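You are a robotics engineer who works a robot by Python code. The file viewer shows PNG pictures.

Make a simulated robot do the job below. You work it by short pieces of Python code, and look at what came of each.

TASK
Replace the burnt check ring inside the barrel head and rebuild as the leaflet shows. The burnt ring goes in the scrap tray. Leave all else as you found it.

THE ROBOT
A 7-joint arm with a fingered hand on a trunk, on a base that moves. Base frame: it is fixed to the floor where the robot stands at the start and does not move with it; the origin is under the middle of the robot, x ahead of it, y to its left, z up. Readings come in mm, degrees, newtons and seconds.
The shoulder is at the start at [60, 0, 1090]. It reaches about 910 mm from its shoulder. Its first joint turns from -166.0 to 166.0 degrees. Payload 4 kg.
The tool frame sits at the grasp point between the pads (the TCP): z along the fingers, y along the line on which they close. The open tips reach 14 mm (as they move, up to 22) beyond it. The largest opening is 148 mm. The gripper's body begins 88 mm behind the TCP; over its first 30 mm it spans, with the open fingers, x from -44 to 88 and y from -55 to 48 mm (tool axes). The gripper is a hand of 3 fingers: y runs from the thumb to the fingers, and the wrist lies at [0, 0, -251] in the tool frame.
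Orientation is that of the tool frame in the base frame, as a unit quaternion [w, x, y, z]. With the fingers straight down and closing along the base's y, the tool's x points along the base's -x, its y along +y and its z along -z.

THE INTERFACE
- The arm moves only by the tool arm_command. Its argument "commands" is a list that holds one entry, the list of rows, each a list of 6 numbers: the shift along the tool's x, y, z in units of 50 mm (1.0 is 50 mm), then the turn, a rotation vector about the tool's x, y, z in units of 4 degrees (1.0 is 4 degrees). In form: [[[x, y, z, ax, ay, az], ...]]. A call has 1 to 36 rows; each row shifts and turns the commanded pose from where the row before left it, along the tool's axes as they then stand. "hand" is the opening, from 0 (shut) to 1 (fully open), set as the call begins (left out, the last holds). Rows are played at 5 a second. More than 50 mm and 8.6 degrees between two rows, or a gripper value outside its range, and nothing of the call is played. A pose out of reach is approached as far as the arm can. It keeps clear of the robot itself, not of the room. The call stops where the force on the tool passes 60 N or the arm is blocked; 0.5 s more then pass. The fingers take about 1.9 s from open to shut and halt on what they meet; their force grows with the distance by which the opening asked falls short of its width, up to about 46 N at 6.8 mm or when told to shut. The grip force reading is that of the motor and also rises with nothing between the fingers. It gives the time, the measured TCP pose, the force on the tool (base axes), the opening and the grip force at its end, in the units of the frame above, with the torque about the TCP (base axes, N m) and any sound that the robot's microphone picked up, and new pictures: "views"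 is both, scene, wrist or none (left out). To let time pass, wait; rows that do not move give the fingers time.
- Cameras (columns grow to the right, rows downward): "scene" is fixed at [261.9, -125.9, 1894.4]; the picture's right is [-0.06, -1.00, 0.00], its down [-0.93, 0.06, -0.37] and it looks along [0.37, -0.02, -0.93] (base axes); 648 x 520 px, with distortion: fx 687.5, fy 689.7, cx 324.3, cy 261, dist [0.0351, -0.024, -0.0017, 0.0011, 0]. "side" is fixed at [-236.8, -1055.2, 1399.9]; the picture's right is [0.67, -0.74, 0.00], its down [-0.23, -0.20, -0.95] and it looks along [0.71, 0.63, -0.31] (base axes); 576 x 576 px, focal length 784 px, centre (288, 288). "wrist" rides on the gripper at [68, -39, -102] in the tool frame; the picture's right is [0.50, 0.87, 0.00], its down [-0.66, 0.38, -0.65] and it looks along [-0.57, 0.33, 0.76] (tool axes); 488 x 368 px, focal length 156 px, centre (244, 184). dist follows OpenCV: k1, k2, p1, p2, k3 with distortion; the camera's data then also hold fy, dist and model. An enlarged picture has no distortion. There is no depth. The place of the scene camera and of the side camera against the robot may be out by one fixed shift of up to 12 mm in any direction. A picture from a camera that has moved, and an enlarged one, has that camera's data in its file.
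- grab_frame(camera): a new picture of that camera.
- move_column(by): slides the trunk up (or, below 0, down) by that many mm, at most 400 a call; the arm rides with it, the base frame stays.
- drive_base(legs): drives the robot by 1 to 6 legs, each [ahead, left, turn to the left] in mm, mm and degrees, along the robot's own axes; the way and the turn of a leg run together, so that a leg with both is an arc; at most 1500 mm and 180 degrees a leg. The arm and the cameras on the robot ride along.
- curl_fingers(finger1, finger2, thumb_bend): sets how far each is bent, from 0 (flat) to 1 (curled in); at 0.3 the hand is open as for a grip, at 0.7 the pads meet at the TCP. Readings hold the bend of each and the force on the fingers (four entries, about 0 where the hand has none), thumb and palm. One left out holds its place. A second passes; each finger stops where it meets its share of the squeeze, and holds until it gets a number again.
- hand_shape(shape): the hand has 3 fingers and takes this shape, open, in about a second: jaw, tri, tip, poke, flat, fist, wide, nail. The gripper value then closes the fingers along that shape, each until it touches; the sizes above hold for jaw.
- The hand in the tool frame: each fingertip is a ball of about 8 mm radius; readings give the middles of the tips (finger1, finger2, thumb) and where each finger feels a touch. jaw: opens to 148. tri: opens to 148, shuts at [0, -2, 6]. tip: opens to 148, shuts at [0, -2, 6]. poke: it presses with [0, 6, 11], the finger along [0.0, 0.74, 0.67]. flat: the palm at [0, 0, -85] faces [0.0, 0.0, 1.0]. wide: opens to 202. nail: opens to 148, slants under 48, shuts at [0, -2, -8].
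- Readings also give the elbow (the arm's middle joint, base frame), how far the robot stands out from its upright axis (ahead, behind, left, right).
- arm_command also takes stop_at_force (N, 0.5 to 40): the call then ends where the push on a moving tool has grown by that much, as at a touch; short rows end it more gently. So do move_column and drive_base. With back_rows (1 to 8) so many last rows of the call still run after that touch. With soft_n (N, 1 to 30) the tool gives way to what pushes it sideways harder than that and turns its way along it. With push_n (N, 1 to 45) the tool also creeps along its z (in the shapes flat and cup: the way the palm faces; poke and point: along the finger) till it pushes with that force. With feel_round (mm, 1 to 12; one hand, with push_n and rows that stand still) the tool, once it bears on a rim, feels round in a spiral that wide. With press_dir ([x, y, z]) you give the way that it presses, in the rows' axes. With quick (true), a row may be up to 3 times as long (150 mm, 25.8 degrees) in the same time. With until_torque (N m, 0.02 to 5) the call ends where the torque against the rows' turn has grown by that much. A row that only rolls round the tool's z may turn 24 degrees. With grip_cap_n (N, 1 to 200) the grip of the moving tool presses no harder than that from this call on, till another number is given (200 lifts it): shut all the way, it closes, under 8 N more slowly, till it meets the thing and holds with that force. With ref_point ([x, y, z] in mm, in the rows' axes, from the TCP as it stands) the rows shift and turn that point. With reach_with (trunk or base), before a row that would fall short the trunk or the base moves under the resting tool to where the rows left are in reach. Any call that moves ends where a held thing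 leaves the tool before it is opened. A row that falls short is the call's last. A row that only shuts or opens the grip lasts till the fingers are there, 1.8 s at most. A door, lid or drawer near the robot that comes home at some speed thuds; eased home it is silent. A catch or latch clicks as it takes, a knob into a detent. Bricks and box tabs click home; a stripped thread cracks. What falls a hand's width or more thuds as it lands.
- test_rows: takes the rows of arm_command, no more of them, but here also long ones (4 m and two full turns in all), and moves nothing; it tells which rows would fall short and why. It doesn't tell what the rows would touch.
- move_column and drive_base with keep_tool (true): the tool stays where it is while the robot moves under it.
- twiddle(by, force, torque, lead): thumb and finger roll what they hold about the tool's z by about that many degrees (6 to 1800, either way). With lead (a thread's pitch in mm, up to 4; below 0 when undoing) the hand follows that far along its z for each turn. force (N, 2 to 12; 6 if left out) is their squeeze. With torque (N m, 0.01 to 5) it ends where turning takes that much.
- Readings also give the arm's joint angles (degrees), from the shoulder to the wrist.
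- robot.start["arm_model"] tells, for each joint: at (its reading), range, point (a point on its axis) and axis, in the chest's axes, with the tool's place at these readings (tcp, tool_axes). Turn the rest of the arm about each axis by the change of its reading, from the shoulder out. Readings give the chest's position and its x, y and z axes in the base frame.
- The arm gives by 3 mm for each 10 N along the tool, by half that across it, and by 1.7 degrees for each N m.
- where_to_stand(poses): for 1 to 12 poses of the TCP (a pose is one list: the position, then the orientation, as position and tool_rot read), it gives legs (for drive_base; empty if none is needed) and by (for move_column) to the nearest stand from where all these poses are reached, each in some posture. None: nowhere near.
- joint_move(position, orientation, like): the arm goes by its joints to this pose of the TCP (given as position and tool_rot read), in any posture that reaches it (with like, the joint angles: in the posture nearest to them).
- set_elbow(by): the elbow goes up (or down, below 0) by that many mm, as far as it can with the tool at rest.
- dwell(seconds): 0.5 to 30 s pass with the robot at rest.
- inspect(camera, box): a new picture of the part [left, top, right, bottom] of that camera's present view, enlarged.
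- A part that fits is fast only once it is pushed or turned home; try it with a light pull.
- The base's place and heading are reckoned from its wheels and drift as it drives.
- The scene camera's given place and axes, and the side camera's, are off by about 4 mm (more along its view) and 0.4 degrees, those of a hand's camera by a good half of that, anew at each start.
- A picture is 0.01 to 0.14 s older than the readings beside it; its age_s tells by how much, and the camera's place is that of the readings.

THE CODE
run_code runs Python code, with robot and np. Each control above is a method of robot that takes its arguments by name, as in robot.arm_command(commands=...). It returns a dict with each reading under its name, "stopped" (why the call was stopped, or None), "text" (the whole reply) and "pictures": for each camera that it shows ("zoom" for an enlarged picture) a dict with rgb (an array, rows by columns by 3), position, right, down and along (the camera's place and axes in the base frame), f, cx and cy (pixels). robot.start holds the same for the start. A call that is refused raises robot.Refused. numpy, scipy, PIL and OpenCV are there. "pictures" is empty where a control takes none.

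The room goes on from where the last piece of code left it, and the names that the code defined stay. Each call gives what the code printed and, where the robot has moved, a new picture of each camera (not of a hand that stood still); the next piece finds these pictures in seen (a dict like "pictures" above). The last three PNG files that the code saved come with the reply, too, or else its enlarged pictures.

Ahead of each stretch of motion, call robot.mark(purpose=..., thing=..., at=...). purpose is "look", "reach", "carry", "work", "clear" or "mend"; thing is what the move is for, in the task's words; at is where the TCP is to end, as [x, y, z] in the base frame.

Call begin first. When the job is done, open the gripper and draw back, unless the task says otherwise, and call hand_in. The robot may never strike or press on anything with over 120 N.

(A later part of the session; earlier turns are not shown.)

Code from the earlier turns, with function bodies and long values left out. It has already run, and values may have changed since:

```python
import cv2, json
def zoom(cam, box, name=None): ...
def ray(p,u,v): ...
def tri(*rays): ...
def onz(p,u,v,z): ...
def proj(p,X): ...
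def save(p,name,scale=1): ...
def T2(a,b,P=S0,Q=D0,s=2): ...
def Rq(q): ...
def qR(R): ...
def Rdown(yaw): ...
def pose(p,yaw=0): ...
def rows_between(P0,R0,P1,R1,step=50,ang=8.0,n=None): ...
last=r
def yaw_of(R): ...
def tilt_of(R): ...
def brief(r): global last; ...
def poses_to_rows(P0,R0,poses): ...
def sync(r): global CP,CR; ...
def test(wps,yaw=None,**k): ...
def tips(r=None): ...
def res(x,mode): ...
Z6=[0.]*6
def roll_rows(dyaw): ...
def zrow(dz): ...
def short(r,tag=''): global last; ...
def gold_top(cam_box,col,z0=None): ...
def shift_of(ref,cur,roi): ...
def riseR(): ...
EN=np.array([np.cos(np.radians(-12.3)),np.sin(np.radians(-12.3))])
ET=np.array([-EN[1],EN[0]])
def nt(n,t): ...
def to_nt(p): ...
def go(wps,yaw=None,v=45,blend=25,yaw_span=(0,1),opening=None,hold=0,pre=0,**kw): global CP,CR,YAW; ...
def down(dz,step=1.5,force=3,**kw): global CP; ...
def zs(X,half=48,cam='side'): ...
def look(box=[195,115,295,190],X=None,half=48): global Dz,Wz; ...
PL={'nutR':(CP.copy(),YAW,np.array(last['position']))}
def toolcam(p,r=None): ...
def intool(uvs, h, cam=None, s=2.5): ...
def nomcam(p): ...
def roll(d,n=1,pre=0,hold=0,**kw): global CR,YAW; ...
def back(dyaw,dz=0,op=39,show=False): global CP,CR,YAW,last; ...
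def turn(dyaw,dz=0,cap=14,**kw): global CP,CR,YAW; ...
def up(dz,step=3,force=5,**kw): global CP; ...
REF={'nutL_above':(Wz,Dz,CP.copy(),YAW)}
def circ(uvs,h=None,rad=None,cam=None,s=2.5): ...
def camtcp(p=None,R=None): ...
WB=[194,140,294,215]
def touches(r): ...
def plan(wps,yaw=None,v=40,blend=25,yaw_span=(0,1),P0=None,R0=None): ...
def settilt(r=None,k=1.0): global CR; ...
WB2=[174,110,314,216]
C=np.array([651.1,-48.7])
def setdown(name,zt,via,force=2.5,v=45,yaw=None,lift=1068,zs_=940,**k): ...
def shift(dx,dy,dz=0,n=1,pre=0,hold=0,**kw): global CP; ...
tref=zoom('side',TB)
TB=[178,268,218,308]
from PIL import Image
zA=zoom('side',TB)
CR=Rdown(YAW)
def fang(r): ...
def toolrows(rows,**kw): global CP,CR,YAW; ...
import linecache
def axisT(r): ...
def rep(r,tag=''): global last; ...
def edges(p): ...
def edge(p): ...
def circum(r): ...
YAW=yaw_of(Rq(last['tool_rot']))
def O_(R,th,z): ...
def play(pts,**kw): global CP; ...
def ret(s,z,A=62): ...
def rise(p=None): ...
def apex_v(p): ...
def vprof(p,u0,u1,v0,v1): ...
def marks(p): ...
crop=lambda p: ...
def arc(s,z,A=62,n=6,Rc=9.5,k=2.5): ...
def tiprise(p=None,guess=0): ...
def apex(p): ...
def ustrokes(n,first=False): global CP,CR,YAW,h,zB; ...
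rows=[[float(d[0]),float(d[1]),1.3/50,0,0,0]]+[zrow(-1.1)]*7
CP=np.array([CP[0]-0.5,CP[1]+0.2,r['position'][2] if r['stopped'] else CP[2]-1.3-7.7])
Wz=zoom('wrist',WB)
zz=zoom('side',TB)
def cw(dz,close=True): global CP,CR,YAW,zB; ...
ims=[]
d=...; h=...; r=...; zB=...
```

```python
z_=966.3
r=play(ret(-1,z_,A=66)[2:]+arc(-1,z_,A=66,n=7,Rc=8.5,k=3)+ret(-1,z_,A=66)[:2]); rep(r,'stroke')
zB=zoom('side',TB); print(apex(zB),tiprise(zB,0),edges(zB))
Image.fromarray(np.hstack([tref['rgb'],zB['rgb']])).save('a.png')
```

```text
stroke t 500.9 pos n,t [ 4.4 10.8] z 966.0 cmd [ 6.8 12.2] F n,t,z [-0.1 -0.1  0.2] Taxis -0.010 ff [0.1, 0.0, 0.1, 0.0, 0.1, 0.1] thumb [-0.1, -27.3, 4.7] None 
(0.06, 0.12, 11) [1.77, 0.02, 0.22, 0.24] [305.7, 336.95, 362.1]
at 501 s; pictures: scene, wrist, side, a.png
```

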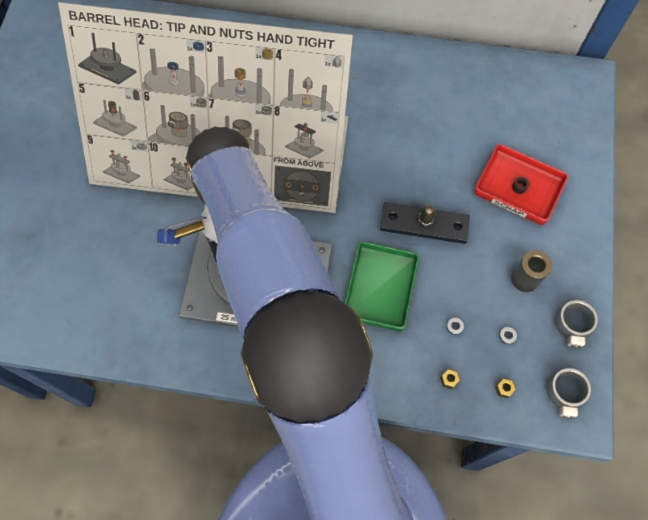

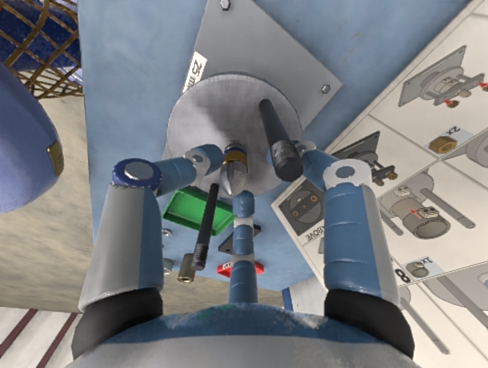

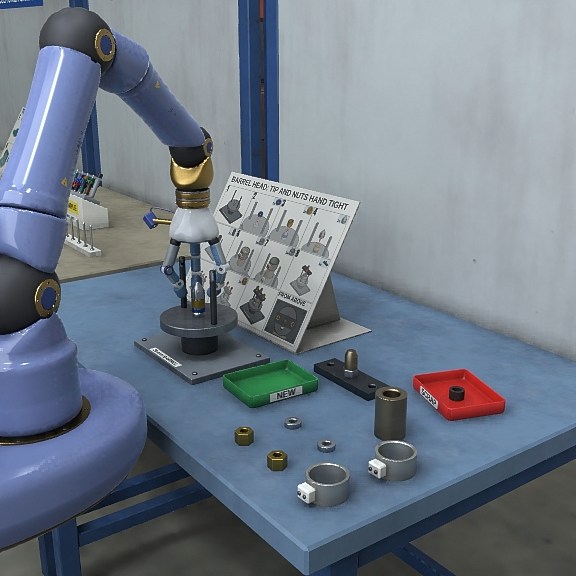

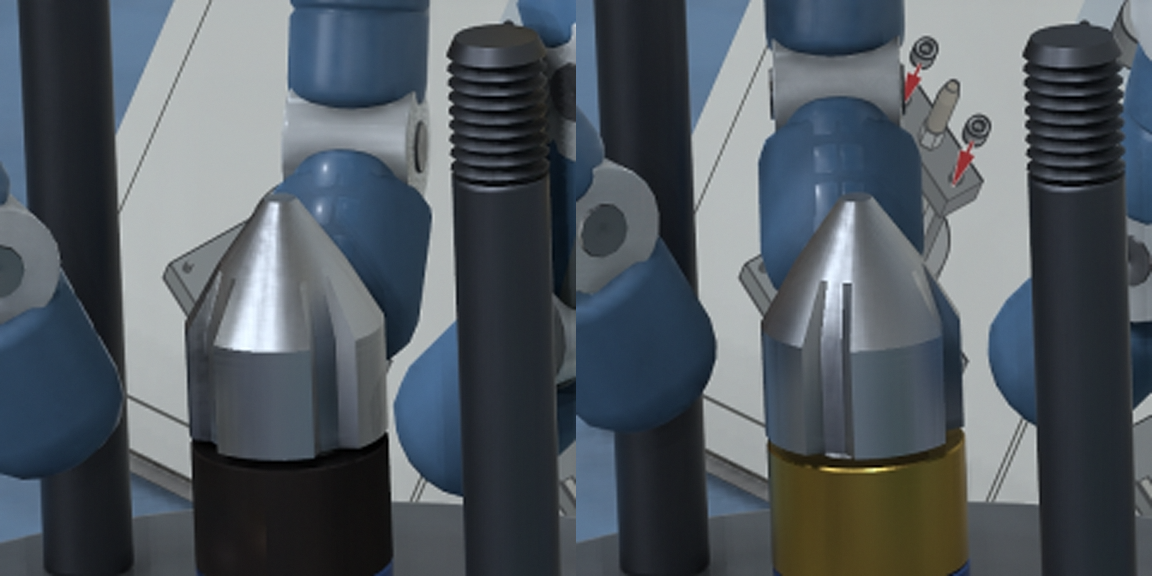

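```python
robot.mark(purpose='work',thing='screw tip',at=[*C,964.5])
r=go([[*(C-4.5*ET),965]],-92,opening=42,v=10,hold=1); rep(r,'placed')
r=toolrows([(0,0,0,0)]*3+[(1.0,0,0,-4.6)]*4+[(0,0,0,0)]*2,hand=0.0,grip_cap_n=22); rep(r,'cw'); print(r['fingertips'],circum(r),YAW)
zB=zoom('side',TB); print(apex(zB))
Image.fromarray(np.hstack([tref['rgb'],zB['rgb']])).save('a.png')
Wz=zoom('wrist',WB2); save(Wz,'b.png',2)
```

```text
t 501.8 pos [647.9 -52.5 964.6] yaw -91.6 tilt [ 0.08 -0.08] F [0.3, -0.2, 0.1] T [-0.01, 0.01, 0.0] w 41.9 gf 0.0 ff [0.0, 0.0, 0.0, 0.0, 0.1, 0.0] stop None
   > joints allow a turn about the tool's z of: [200.0, -240.0]
   meas-cmd [-2.24  0.6  -0.4 ] joints [-28.5, 22.1, -0.1, 106.7, 0.1, 51.1, 18.6]
placed t 501.8 pos n,t [-2.3 -4.4] z 964.6 cmd [ 0.  -4.5] F n,t,z [ 0.3 -0.1  0.1] Taxis 0.002 ff [0.0, 0.0, 0.0, 0.0, 0.1, 0.0] thumb [-0.3, -28.5, 6.6] None 
cw t 504.9 pos n,t [-4.6 -4.6] z 963.0 cmd [-0.2 -0.5] F n,t,z [-3.8 -9.8 -0.2] Taxis 0.178 ff [18.8, 18.5, 0.0, 0.1, 24.0, 0.1] thumb [-0.2, -11.8, 4.6] [[16.2, 8.3, 4.1], [-6.7, 4.4, 3.9], [1.2, -7.2, 3.7]] 
[[21.3, 9.7, 4.8], [-10.5, 7.3, 4.3], [-0.2, -11.8, 4.6]] (array([5.8, 3.7]), 16.6) -110.39999999999998
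(-0.01, 0.12, 14)
at 505 s; pictures: scene, wrist, side, a.png, b.png
```

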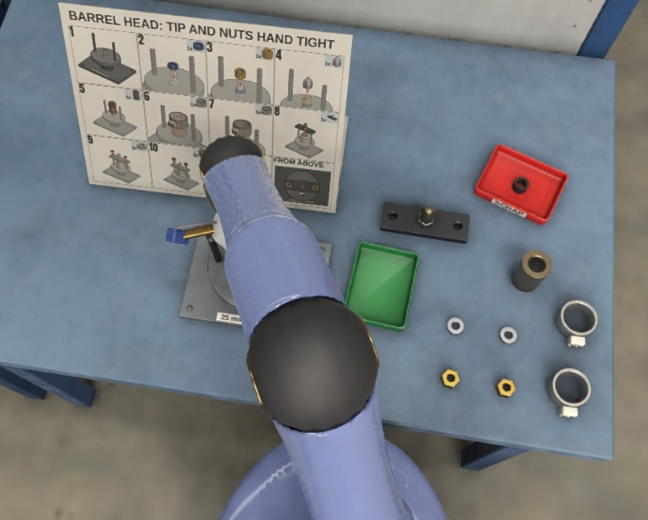

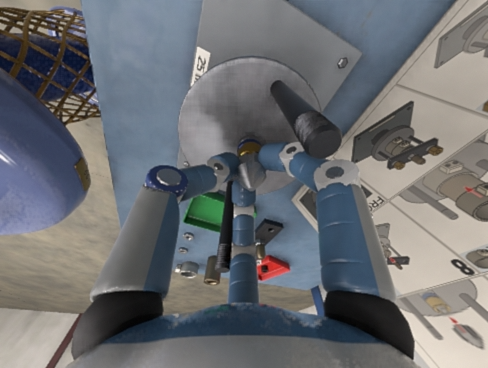

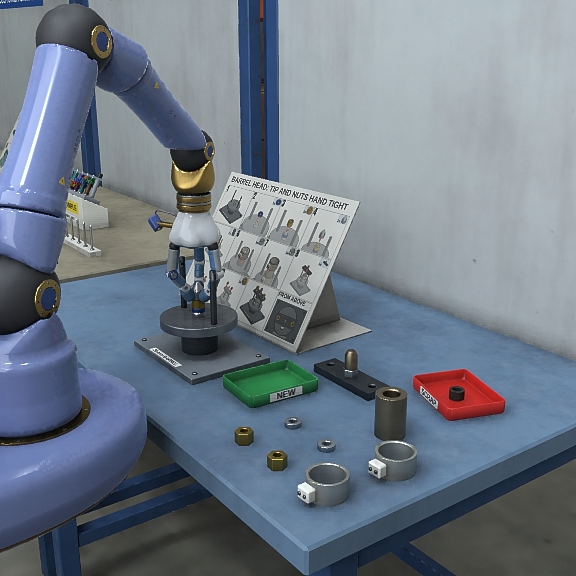

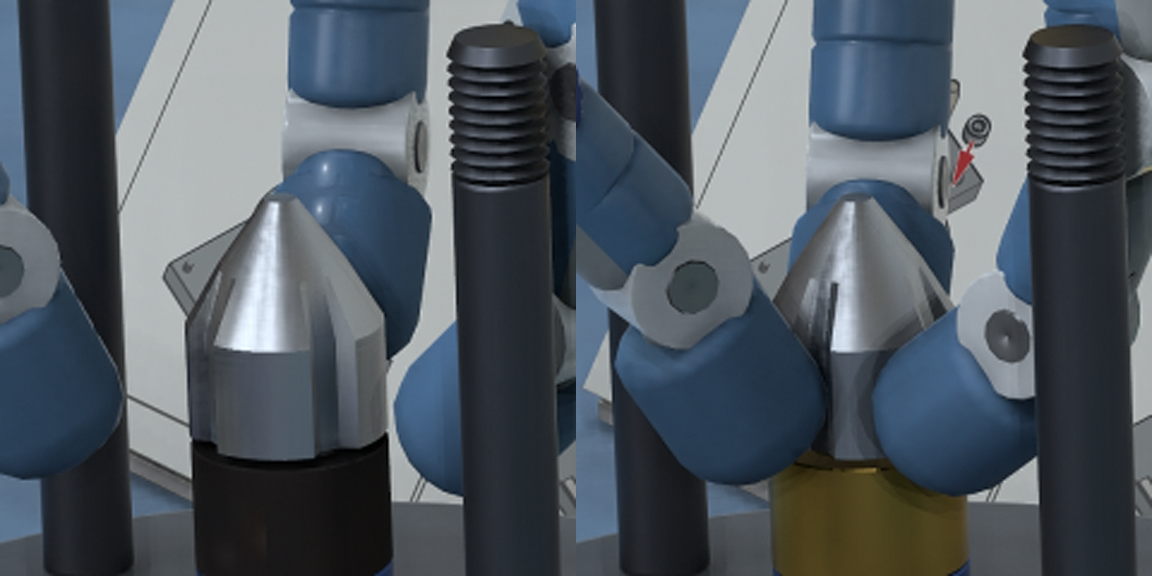

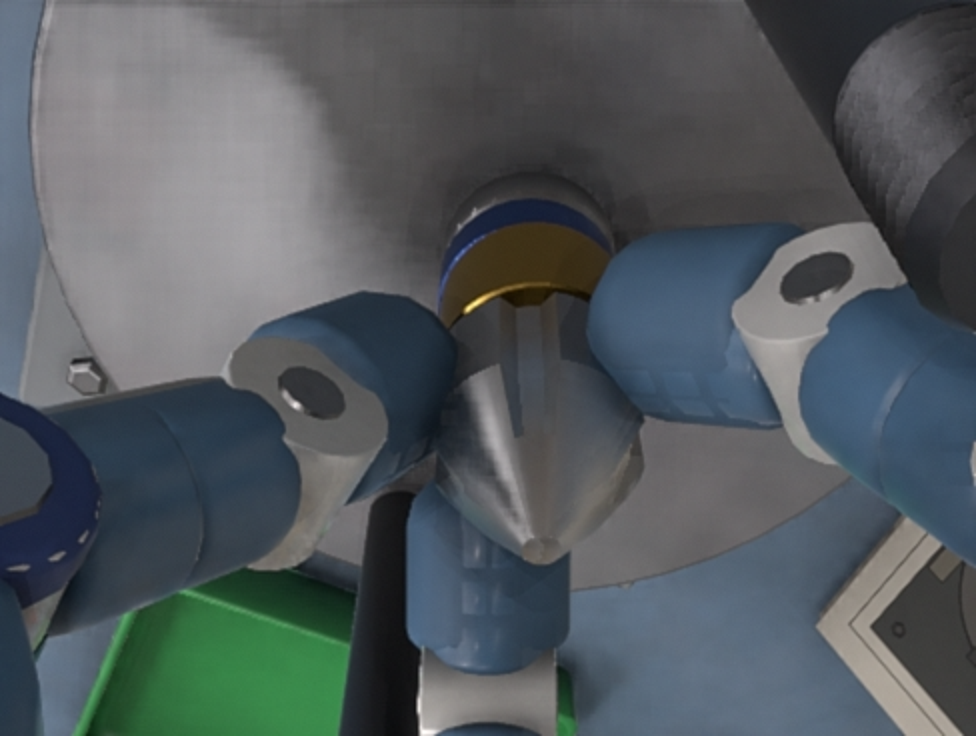

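```python
robot.mark(purpose='work',thing='screw tip',at=[*C,964])
ims=[tref['rgb']]
def fdef(r):
    f=np.array(r['fingertips']); u1=np.array([-0.5,0.866]); u2=np.array([-0.5,-0.866])
    return round(float(f[0,:2]@u1),1),round(float(f[1,:2]@u2),1)
print(fdef(last))
for i in range(3):
    kw=dict(hand=0.0,grip_cap_n=34) if i==0 else {}
    r=toolrows([(1.25,0.6 if i==0 else 0,0,0)]*2+[(0,0,0,0)]*2,**kw); rep(r,'push'); c,R_=circum(r); print('   ',r['fingertips'],c,R_,fdef(r))
    zB=zoom('side',TB); ims.append(zB['rgb'])
    if r['stopped'] or axisT(r)>0.3 or c[0]<2.5 or max(fdef(r))>2.5: break
Image.fromarray(np.hstack([i[120:520,130:430] for i in ims])).save('a.png')
Wz=zoom('wrist',WB2); save(Wz,'b.png',2)
```

```text
(-2.2, -1.1)
push t 505.8 pos n,t [-4.4 -3.4] z 961.5 cmd [1.3 1.8] F n,t,z [ -6.9 -11.5  -2. ] Taxis 0.237 ff [28.7, 28.1, 0.0, 0.0, 34.7, 0.1] thumb [-0.6, -10.8, 5.6] [[15.0, 9.2, 4.3], [-8.3, 5.3, 2.9], [0.7, -7.3, 3.8]] 
    [[19.6, 9.6, 4.7], [-11.1, 5.5, 5.0], [-0.6, -10.8, 5.6]] [4.7 4.1] 15.9 (-1.5, 0.8)
push t 506.7 pos n,t [-4.7 -2. ] z 961.5 cmd [1.7 4.3] F n,t,z [ -7.9 -18.   -1.9] Taxis 0.208 ff [29.0, 30.3, 0.0, 0.1, 37.4, 0.0] thumb [-0.6, -10.8, 5.6] [[15.1, 9.0, 4.1], [-9.4, 3.9, 4.8], [1.1, -7.6, 4.4]] 
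    [[17.7, 10.6, 3.8], [-12.2, 5.3, 4.8], [-0.6, -10.8, 5.6]] [3.4 4.3] 15.6 (0.3, 1.5)
push t 507.6 pos n,t [-4.4 -1.7] z 961.4 cmd [2.  6.7] F n,t,z [-10.1 -21.4  -1.4] Taxis 0.248 ff [28.8, 31.4, 0.1, 0.1, 39.3, 0.0] thumb [0.1, -11.8, 5.1] [[14.5, 8.3, 3.6], [-9.2, 4.1, 3.6], [0.9, -7.8, 3.4]] 
    [[17.7, 10.6, 3.8], [-12.5, 5.1, 5.0], [0.1, -11.8, 5.1]] [3.3 3.8] 15.9 (0.3, 1.8)
at 508 s; pictures: scene, wrist, side, a.png, b.png
```

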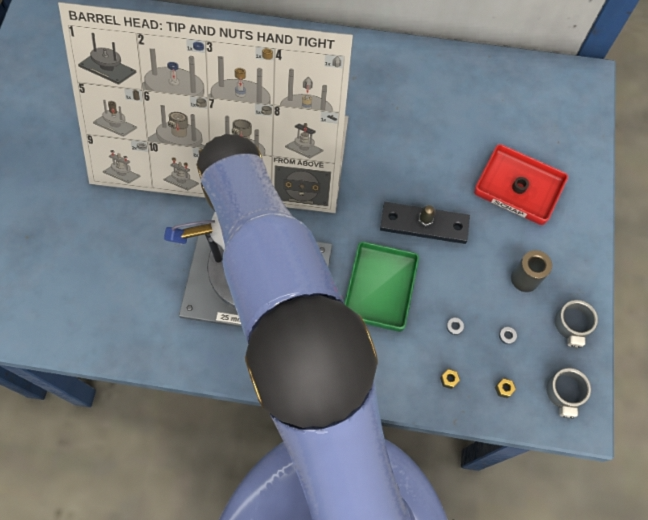

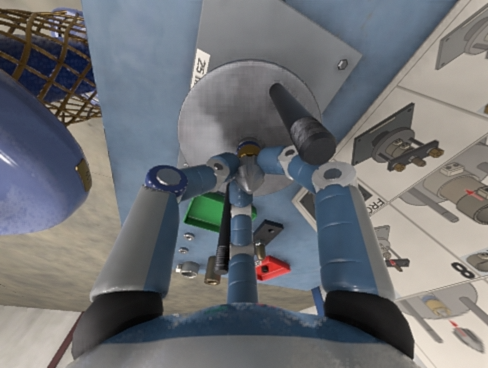

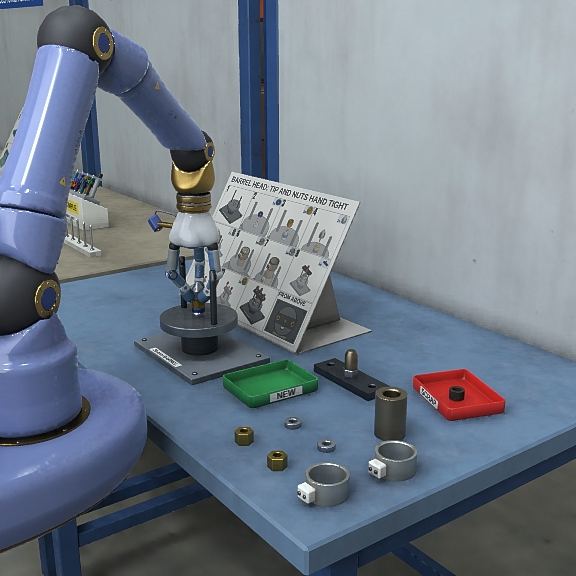

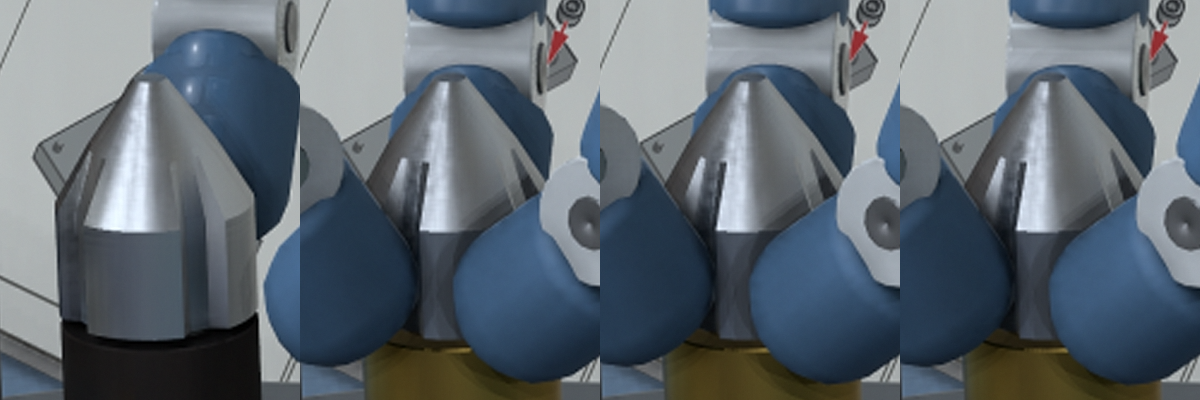

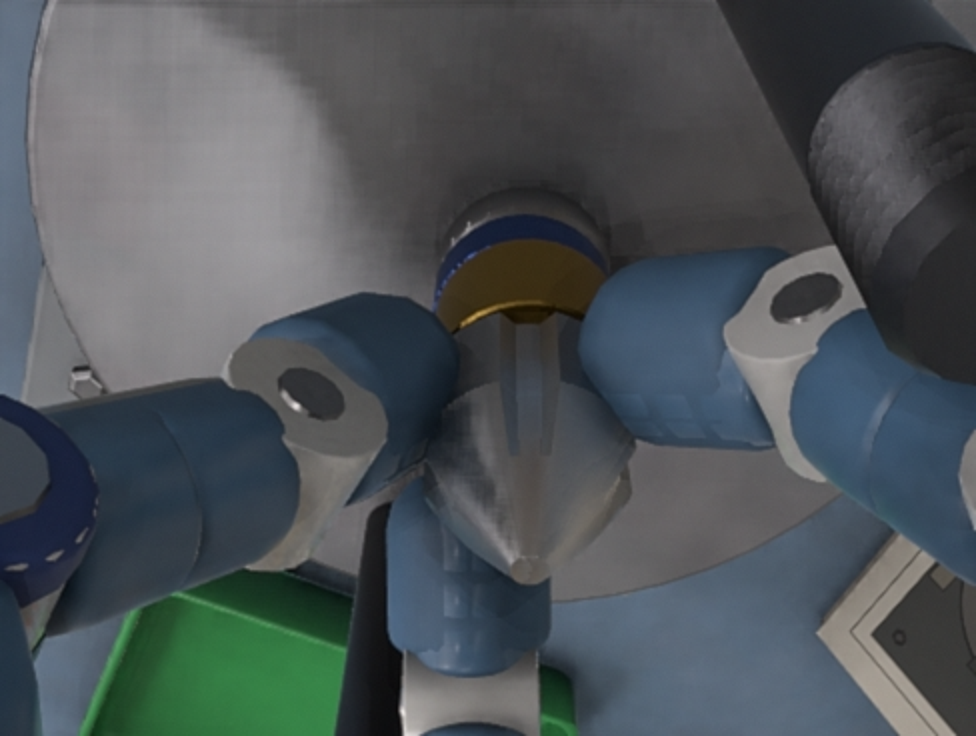

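```python
def phase(p):
    g=cv2.cvtColor(p['rgb'],cv2.COLOR_RGB2GRAY).astype(float); pr=g[338:347,225:275].mean(0); d=np.diff(pr); i=int(np.argmax(d)); a=max(i-2,0); w=np.clip(d[a:i+3],0,None)
    u=225+0.5+float((w*np.arange(a,a+len(w))).sum()/w.sum()); return round(u,1)
print([phase({'rgb':i}) for i in ims])
u0=phase(zB); ims=[zB['rgb']]
for i in range(3):
    kw=dict(hand=0.0,grip_cap_n=44) if i==0 else {}
    r=toolrows([(1.25,0,0,0)]*2+[(0,0,0,0)]*2,**kw); rep(r,'push'); c,R_=circum(r); print('   ',r['fingertips'],c,R_,fdef(r))
    zB=zoom('side',TB); ims.append(zB['rgb']); u=phase(zB); print('   ',u)
    if r['stopped'] or axisT(r)>0.36 or c[0]<0.8 or max(fdef(r))>4 or u0-u>9: break
Image.fromarray(np.hstack([i[120:520,130:430] for i in ims])).save('a.png')
Wz=zoom('wrist',WB2); save(Wz,'b.png',2)
```

```text
[231.6, 249.7, 246.7, 246.7]
push t 508.9 pos n,t [-7.2 17.9] z 963.4 cmd [2.4 9.2] F n,t,z [-12.5   0.7  -0.5] Taxis 0.229 ff [0.0, 0.9, 0.0, 0.1, 0.0, 0.0] thumb [0.2, 0.5, -0.6] [None, [-18.6, 1.5, -9.3], None] 
    [[0.8, 8.7, -2.5], [-4.9, -13.8, -3.5], [0.2, 0.5, -0.6]] [-42.8   7.8] 43.6 (7.1, 14.4)
    234.3
at 509 s; pictures: scene, wrist, side, a.png, b.png
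```

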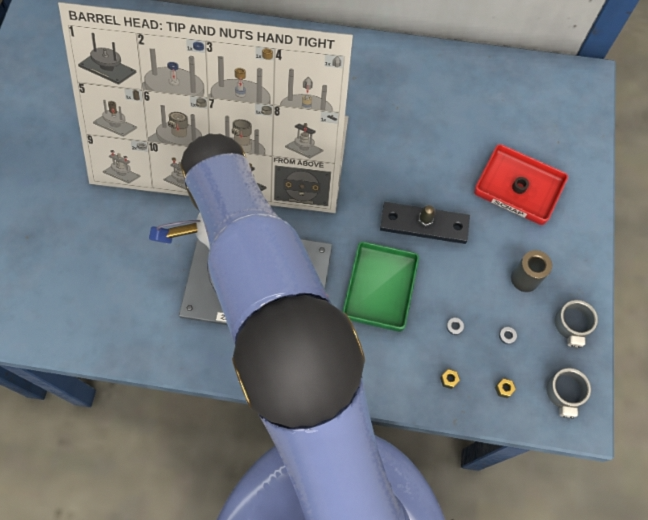

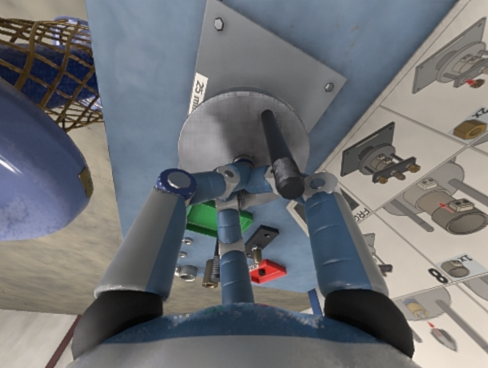

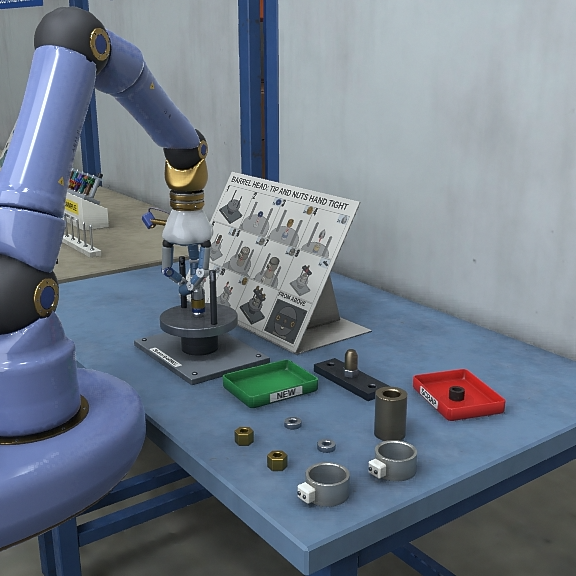

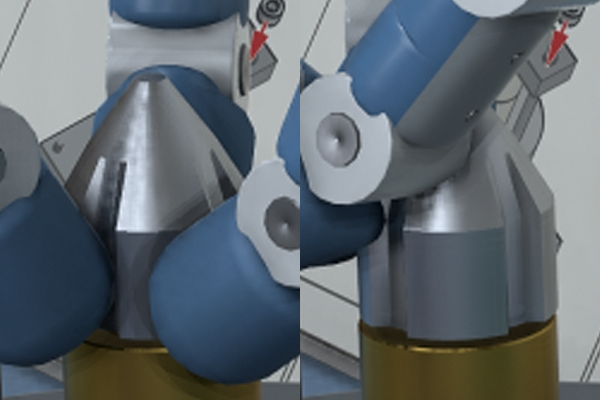

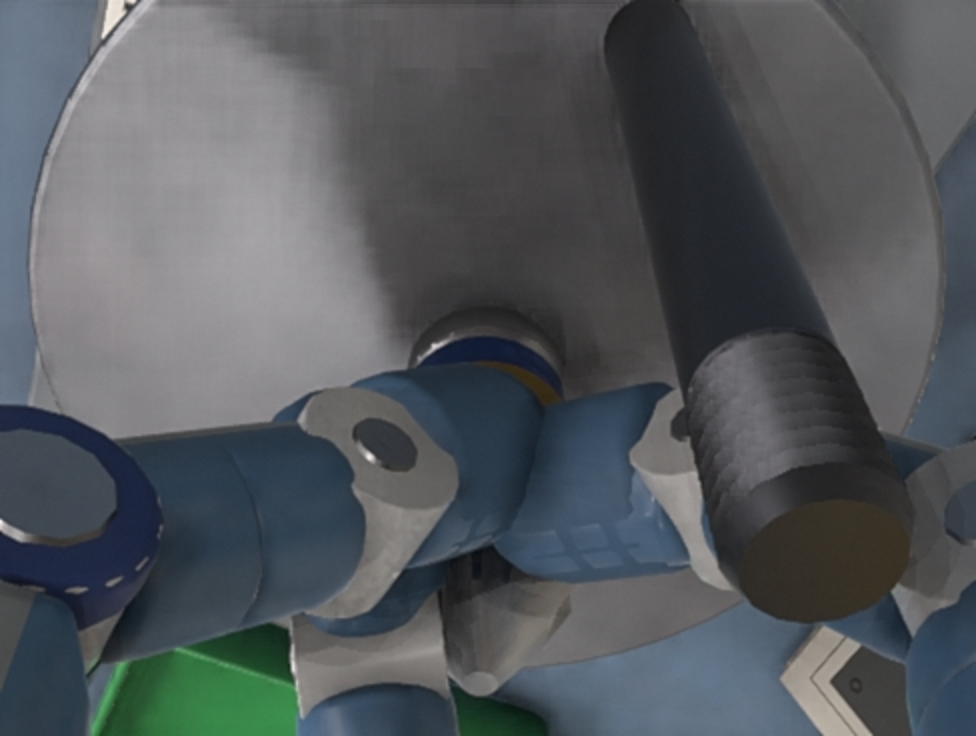

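```python
robot.mark(purpose='clear',thing='screw tip',at=[*C,1000])
r=go([[*(C-3*EN+13*ET),972],[*(C-1*EN+8*ET),986],[*(C+3*ET),1000]],-106,v=9,blend=4,grip_cap_n=10)
print(r['fingertips'],CP,YAW)
zB=zoom('side',TB); print(phase(zB),apex(zB))
Image.fromarray(np.hstack([tref['rgb'],zB['rgb']])).save('a.png')
```

```text
t 510.4 pos [648.5 -38.9 986.4] yaw -107.6 tilt [-0.36  0.3 ] F [-0.4, 1.1, 0.6] T [0.0, -0.03, 0.0] w 0.0 gf 5.7 ff [0.1, 0.0, 0.0, 0.1, 0.0, 0.1] stop stopped in row 6: the held thing left the tool; the commanded pose is now the measured one
   > joints allow a turn about the tool's z of: [190.0, -260.0]
   > stopped in row 6: the held thing left the tool; the commanded pose is now the measured one
   meas-cmd [0. 0. 0.] joints [-32.0, 21.1, -2.8, 103.8, 1.6, 55.2, 34.6]
[[3.5, 11.4, 2.3], [-7.0, -11.7, 2.1], [0.1, -0.1, 3.8]] [648.5 -38.9 986.4] -106
234.6 (10.87, -1.6, 55)
at 510 s; pictures: scene, wrist, side, a.png
```

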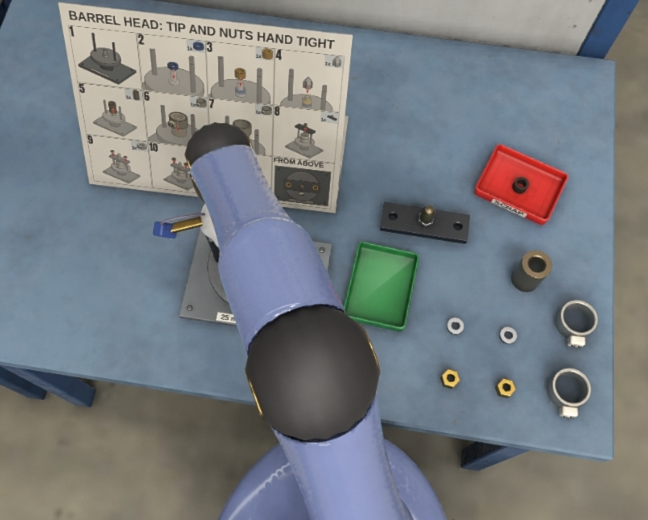

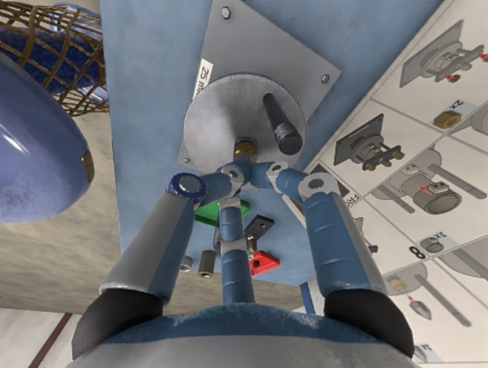

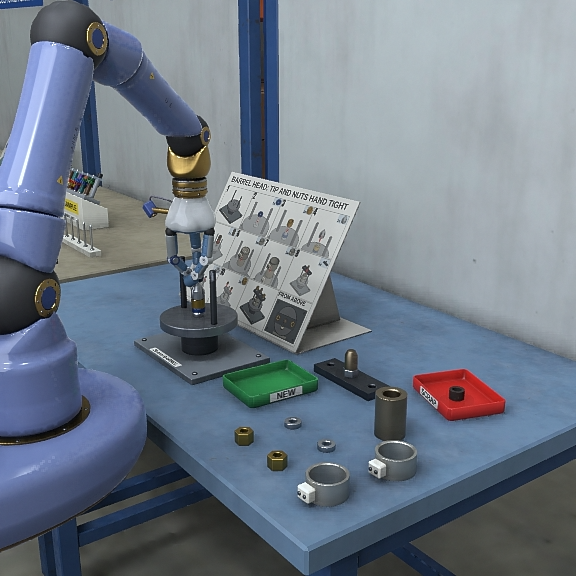

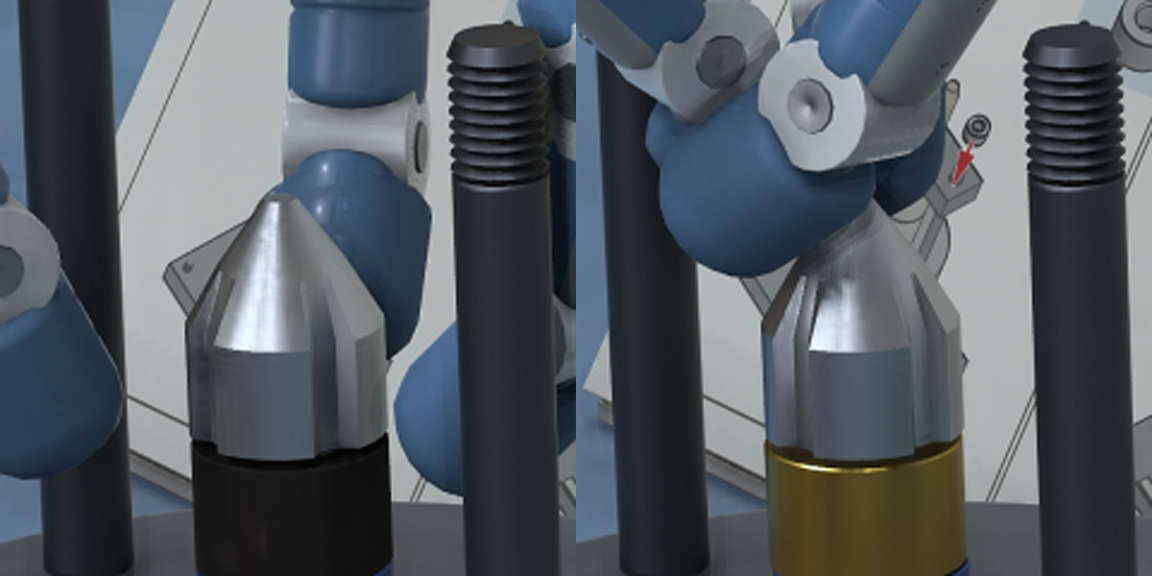

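```python
print(marks(zB)[:2],marks(tref)[:2])
YAW=yaw_of(CR)
B=PL['barrel'][0][:2].copy(); print(PL['barrel'])
robot.mark(purpose='reach',thing='barrel',at=[*B,899])
r=go([[*(C+4*ET),1012]],-104,v=14)
r=go([[*(C+2*ET),1052],[645,-190,1048],[*B,985],[*B,935]],-42.6,v=45,blend=28,opening=67,yaw_span=(0.2,0.9),grip_cap_n=24)
look(WB2,X=[*B,900],half=48); TC=nomcam(Wz)
D5=zoom('side',[178,274,218,314]); save(D5,'c.png',1.5)
```

```text
[351.39, 459.37] [351.3, 459.63]
(array([ 630. , -481. ,  899.3]), -42.6, array([ 629.6, -482.4,  898.6]))
t 512.3 pos [ 651.2  -46.4 1010.7] yaw -103.8 tilt [0.25 0.05] F [-0.3, -0.1, 0.3] T [0.02, 0.01, 0.02] w 0.0 gf 10.3 ff [0.1, 0.1, 0.0, 0.0, 0.1, 0.1] stop None
   > joints allow a turn about the tool's z of: [150.0, -250.0]
   meas-cmd [-0.75 -1.61 -1.3 ] joints [-31.0, 19.0, -2.4, 101.9, 0.9, 58.9, 30.8]
t 516.0 pos [ 628.3 -484.2  935.3] yaw -42.8 tilt [ 0.11 -0.04] F [-0.1, -1.0, 0.1] T [0.01, -0.02, -0.01] w 67.0 gf 0.1 ff [0.1, 0.1, 0.0, 0.1, 0.0, 0.0] stop None
   > joints allow a turn about the tool's z of: [300.0, -130.0]
   meas-cmd [-1.7 -3.2  0.3] joints [21.3, 34.3, -6.6, 92.5, 4.6, 53.5, -88.0]
at 516 s; pictures: scene, wrist, side, a.png, b.png, c.png
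```

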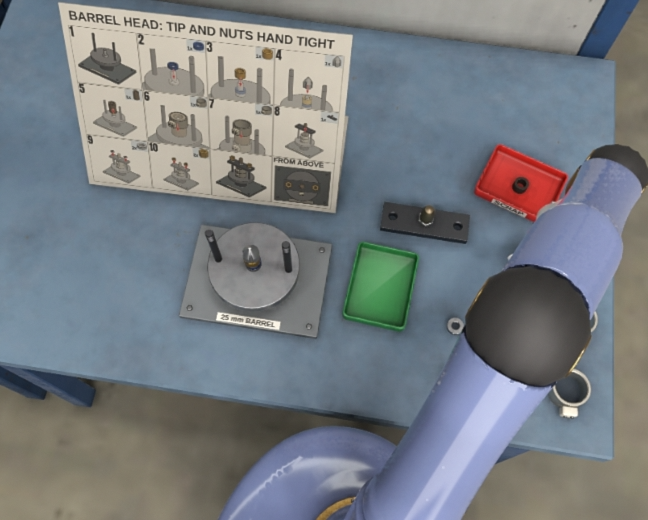

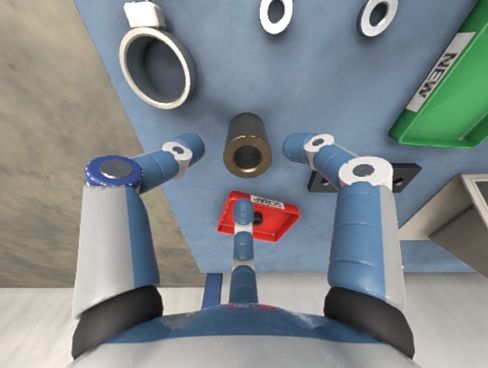

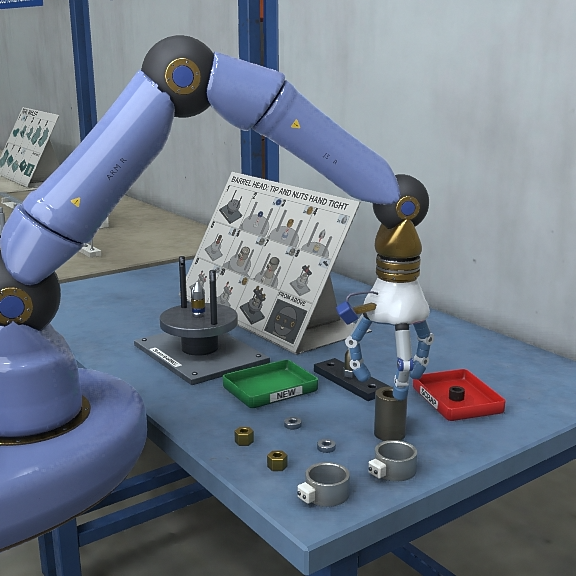

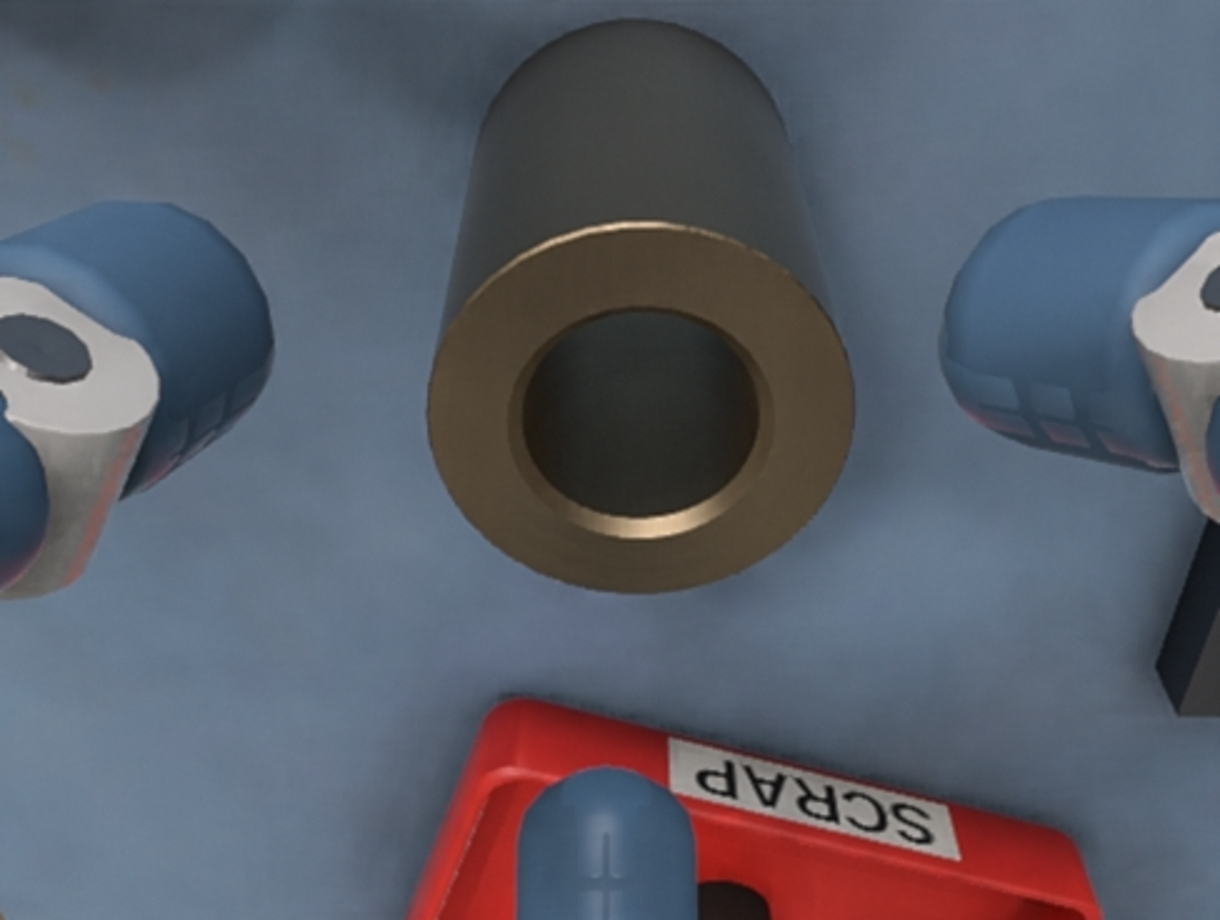

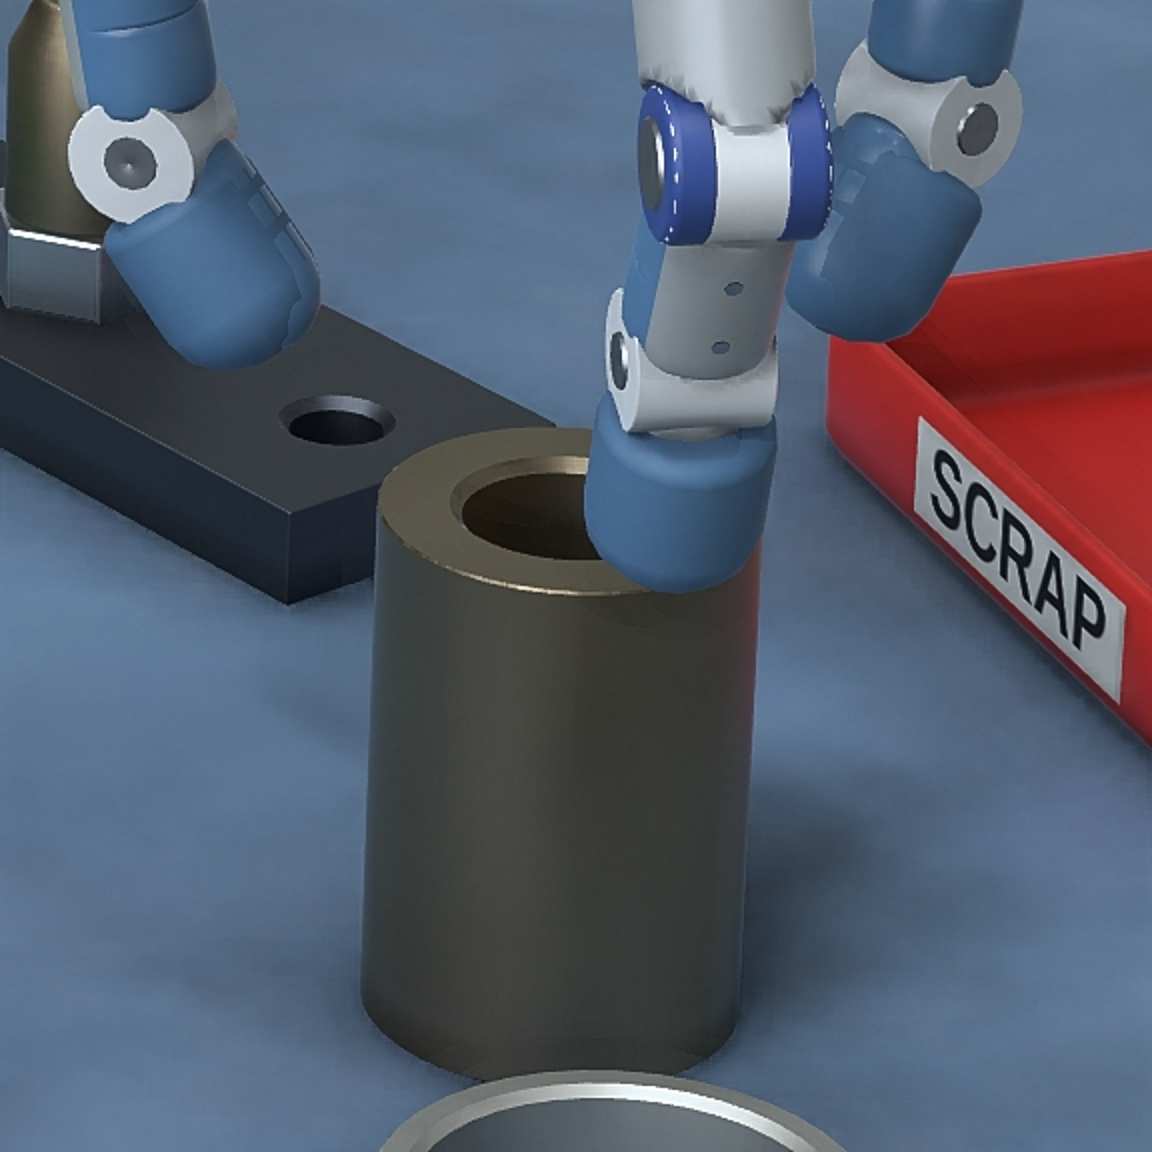

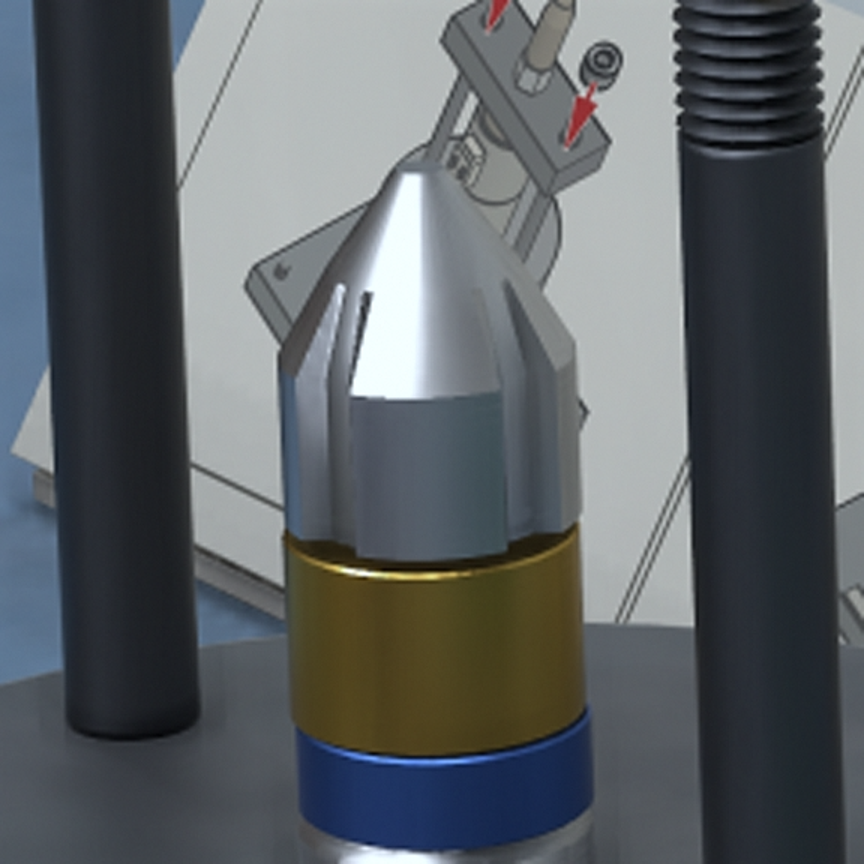

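```python
o,_=circ([(428,410),(645,220),(856,408),(640,593),(480,530),(800,533),(520,254),(770,257)],rad=23.55)
print(o)
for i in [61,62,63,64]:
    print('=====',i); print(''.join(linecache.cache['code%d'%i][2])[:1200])
print(REF['barrel_seated'][2:],REF['barrel_above'][2:])
save(REF['barrel_above'][0],'a.png',2); save(REF['barrel_above'][1],'b.png',1.5); save(REF['barrel_seated'][1],'c.png',1.5)
```

```text
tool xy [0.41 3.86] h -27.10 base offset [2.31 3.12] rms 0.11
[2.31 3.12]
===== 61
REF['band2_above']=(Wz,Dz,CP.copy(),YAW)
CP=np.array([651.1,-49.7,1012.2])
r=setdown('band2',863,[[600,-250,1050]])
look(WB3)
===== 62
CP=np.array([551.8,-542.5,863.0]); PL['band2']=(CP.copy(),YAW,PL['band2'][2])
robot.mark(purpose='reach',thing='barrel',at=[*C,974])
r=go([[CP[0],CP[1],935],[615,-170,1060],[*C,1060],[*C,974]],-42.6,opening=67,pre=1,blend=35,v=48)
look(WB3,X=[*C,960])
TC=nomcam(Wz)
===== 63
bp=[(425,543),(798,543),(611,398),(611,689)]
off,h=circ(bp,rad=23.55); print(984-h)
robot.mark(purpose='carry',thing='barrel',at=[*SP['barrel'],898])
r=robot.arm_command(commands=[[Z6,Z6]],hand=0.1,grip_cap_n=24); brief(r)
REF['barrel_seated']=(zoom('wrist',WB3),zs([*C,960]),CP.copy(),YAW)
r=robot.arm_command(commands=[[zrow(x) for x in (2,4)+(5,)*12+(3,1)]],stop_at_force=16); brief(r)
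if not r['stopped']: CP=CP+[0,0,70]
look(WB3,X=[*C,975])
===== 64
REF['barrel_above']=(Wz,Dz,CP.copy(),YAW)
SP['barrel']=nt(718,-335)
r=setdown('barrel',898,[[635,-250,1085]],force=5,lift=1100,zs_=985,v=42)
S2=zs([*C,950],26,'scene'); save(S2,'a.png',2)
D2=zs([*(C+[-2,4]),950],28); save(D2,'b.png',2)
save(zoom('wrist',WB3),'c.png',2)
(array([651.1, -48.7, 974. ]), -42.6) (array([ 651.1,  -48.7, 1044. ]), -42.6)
at 516 s; pictures: a.png, b.png, c.png
```

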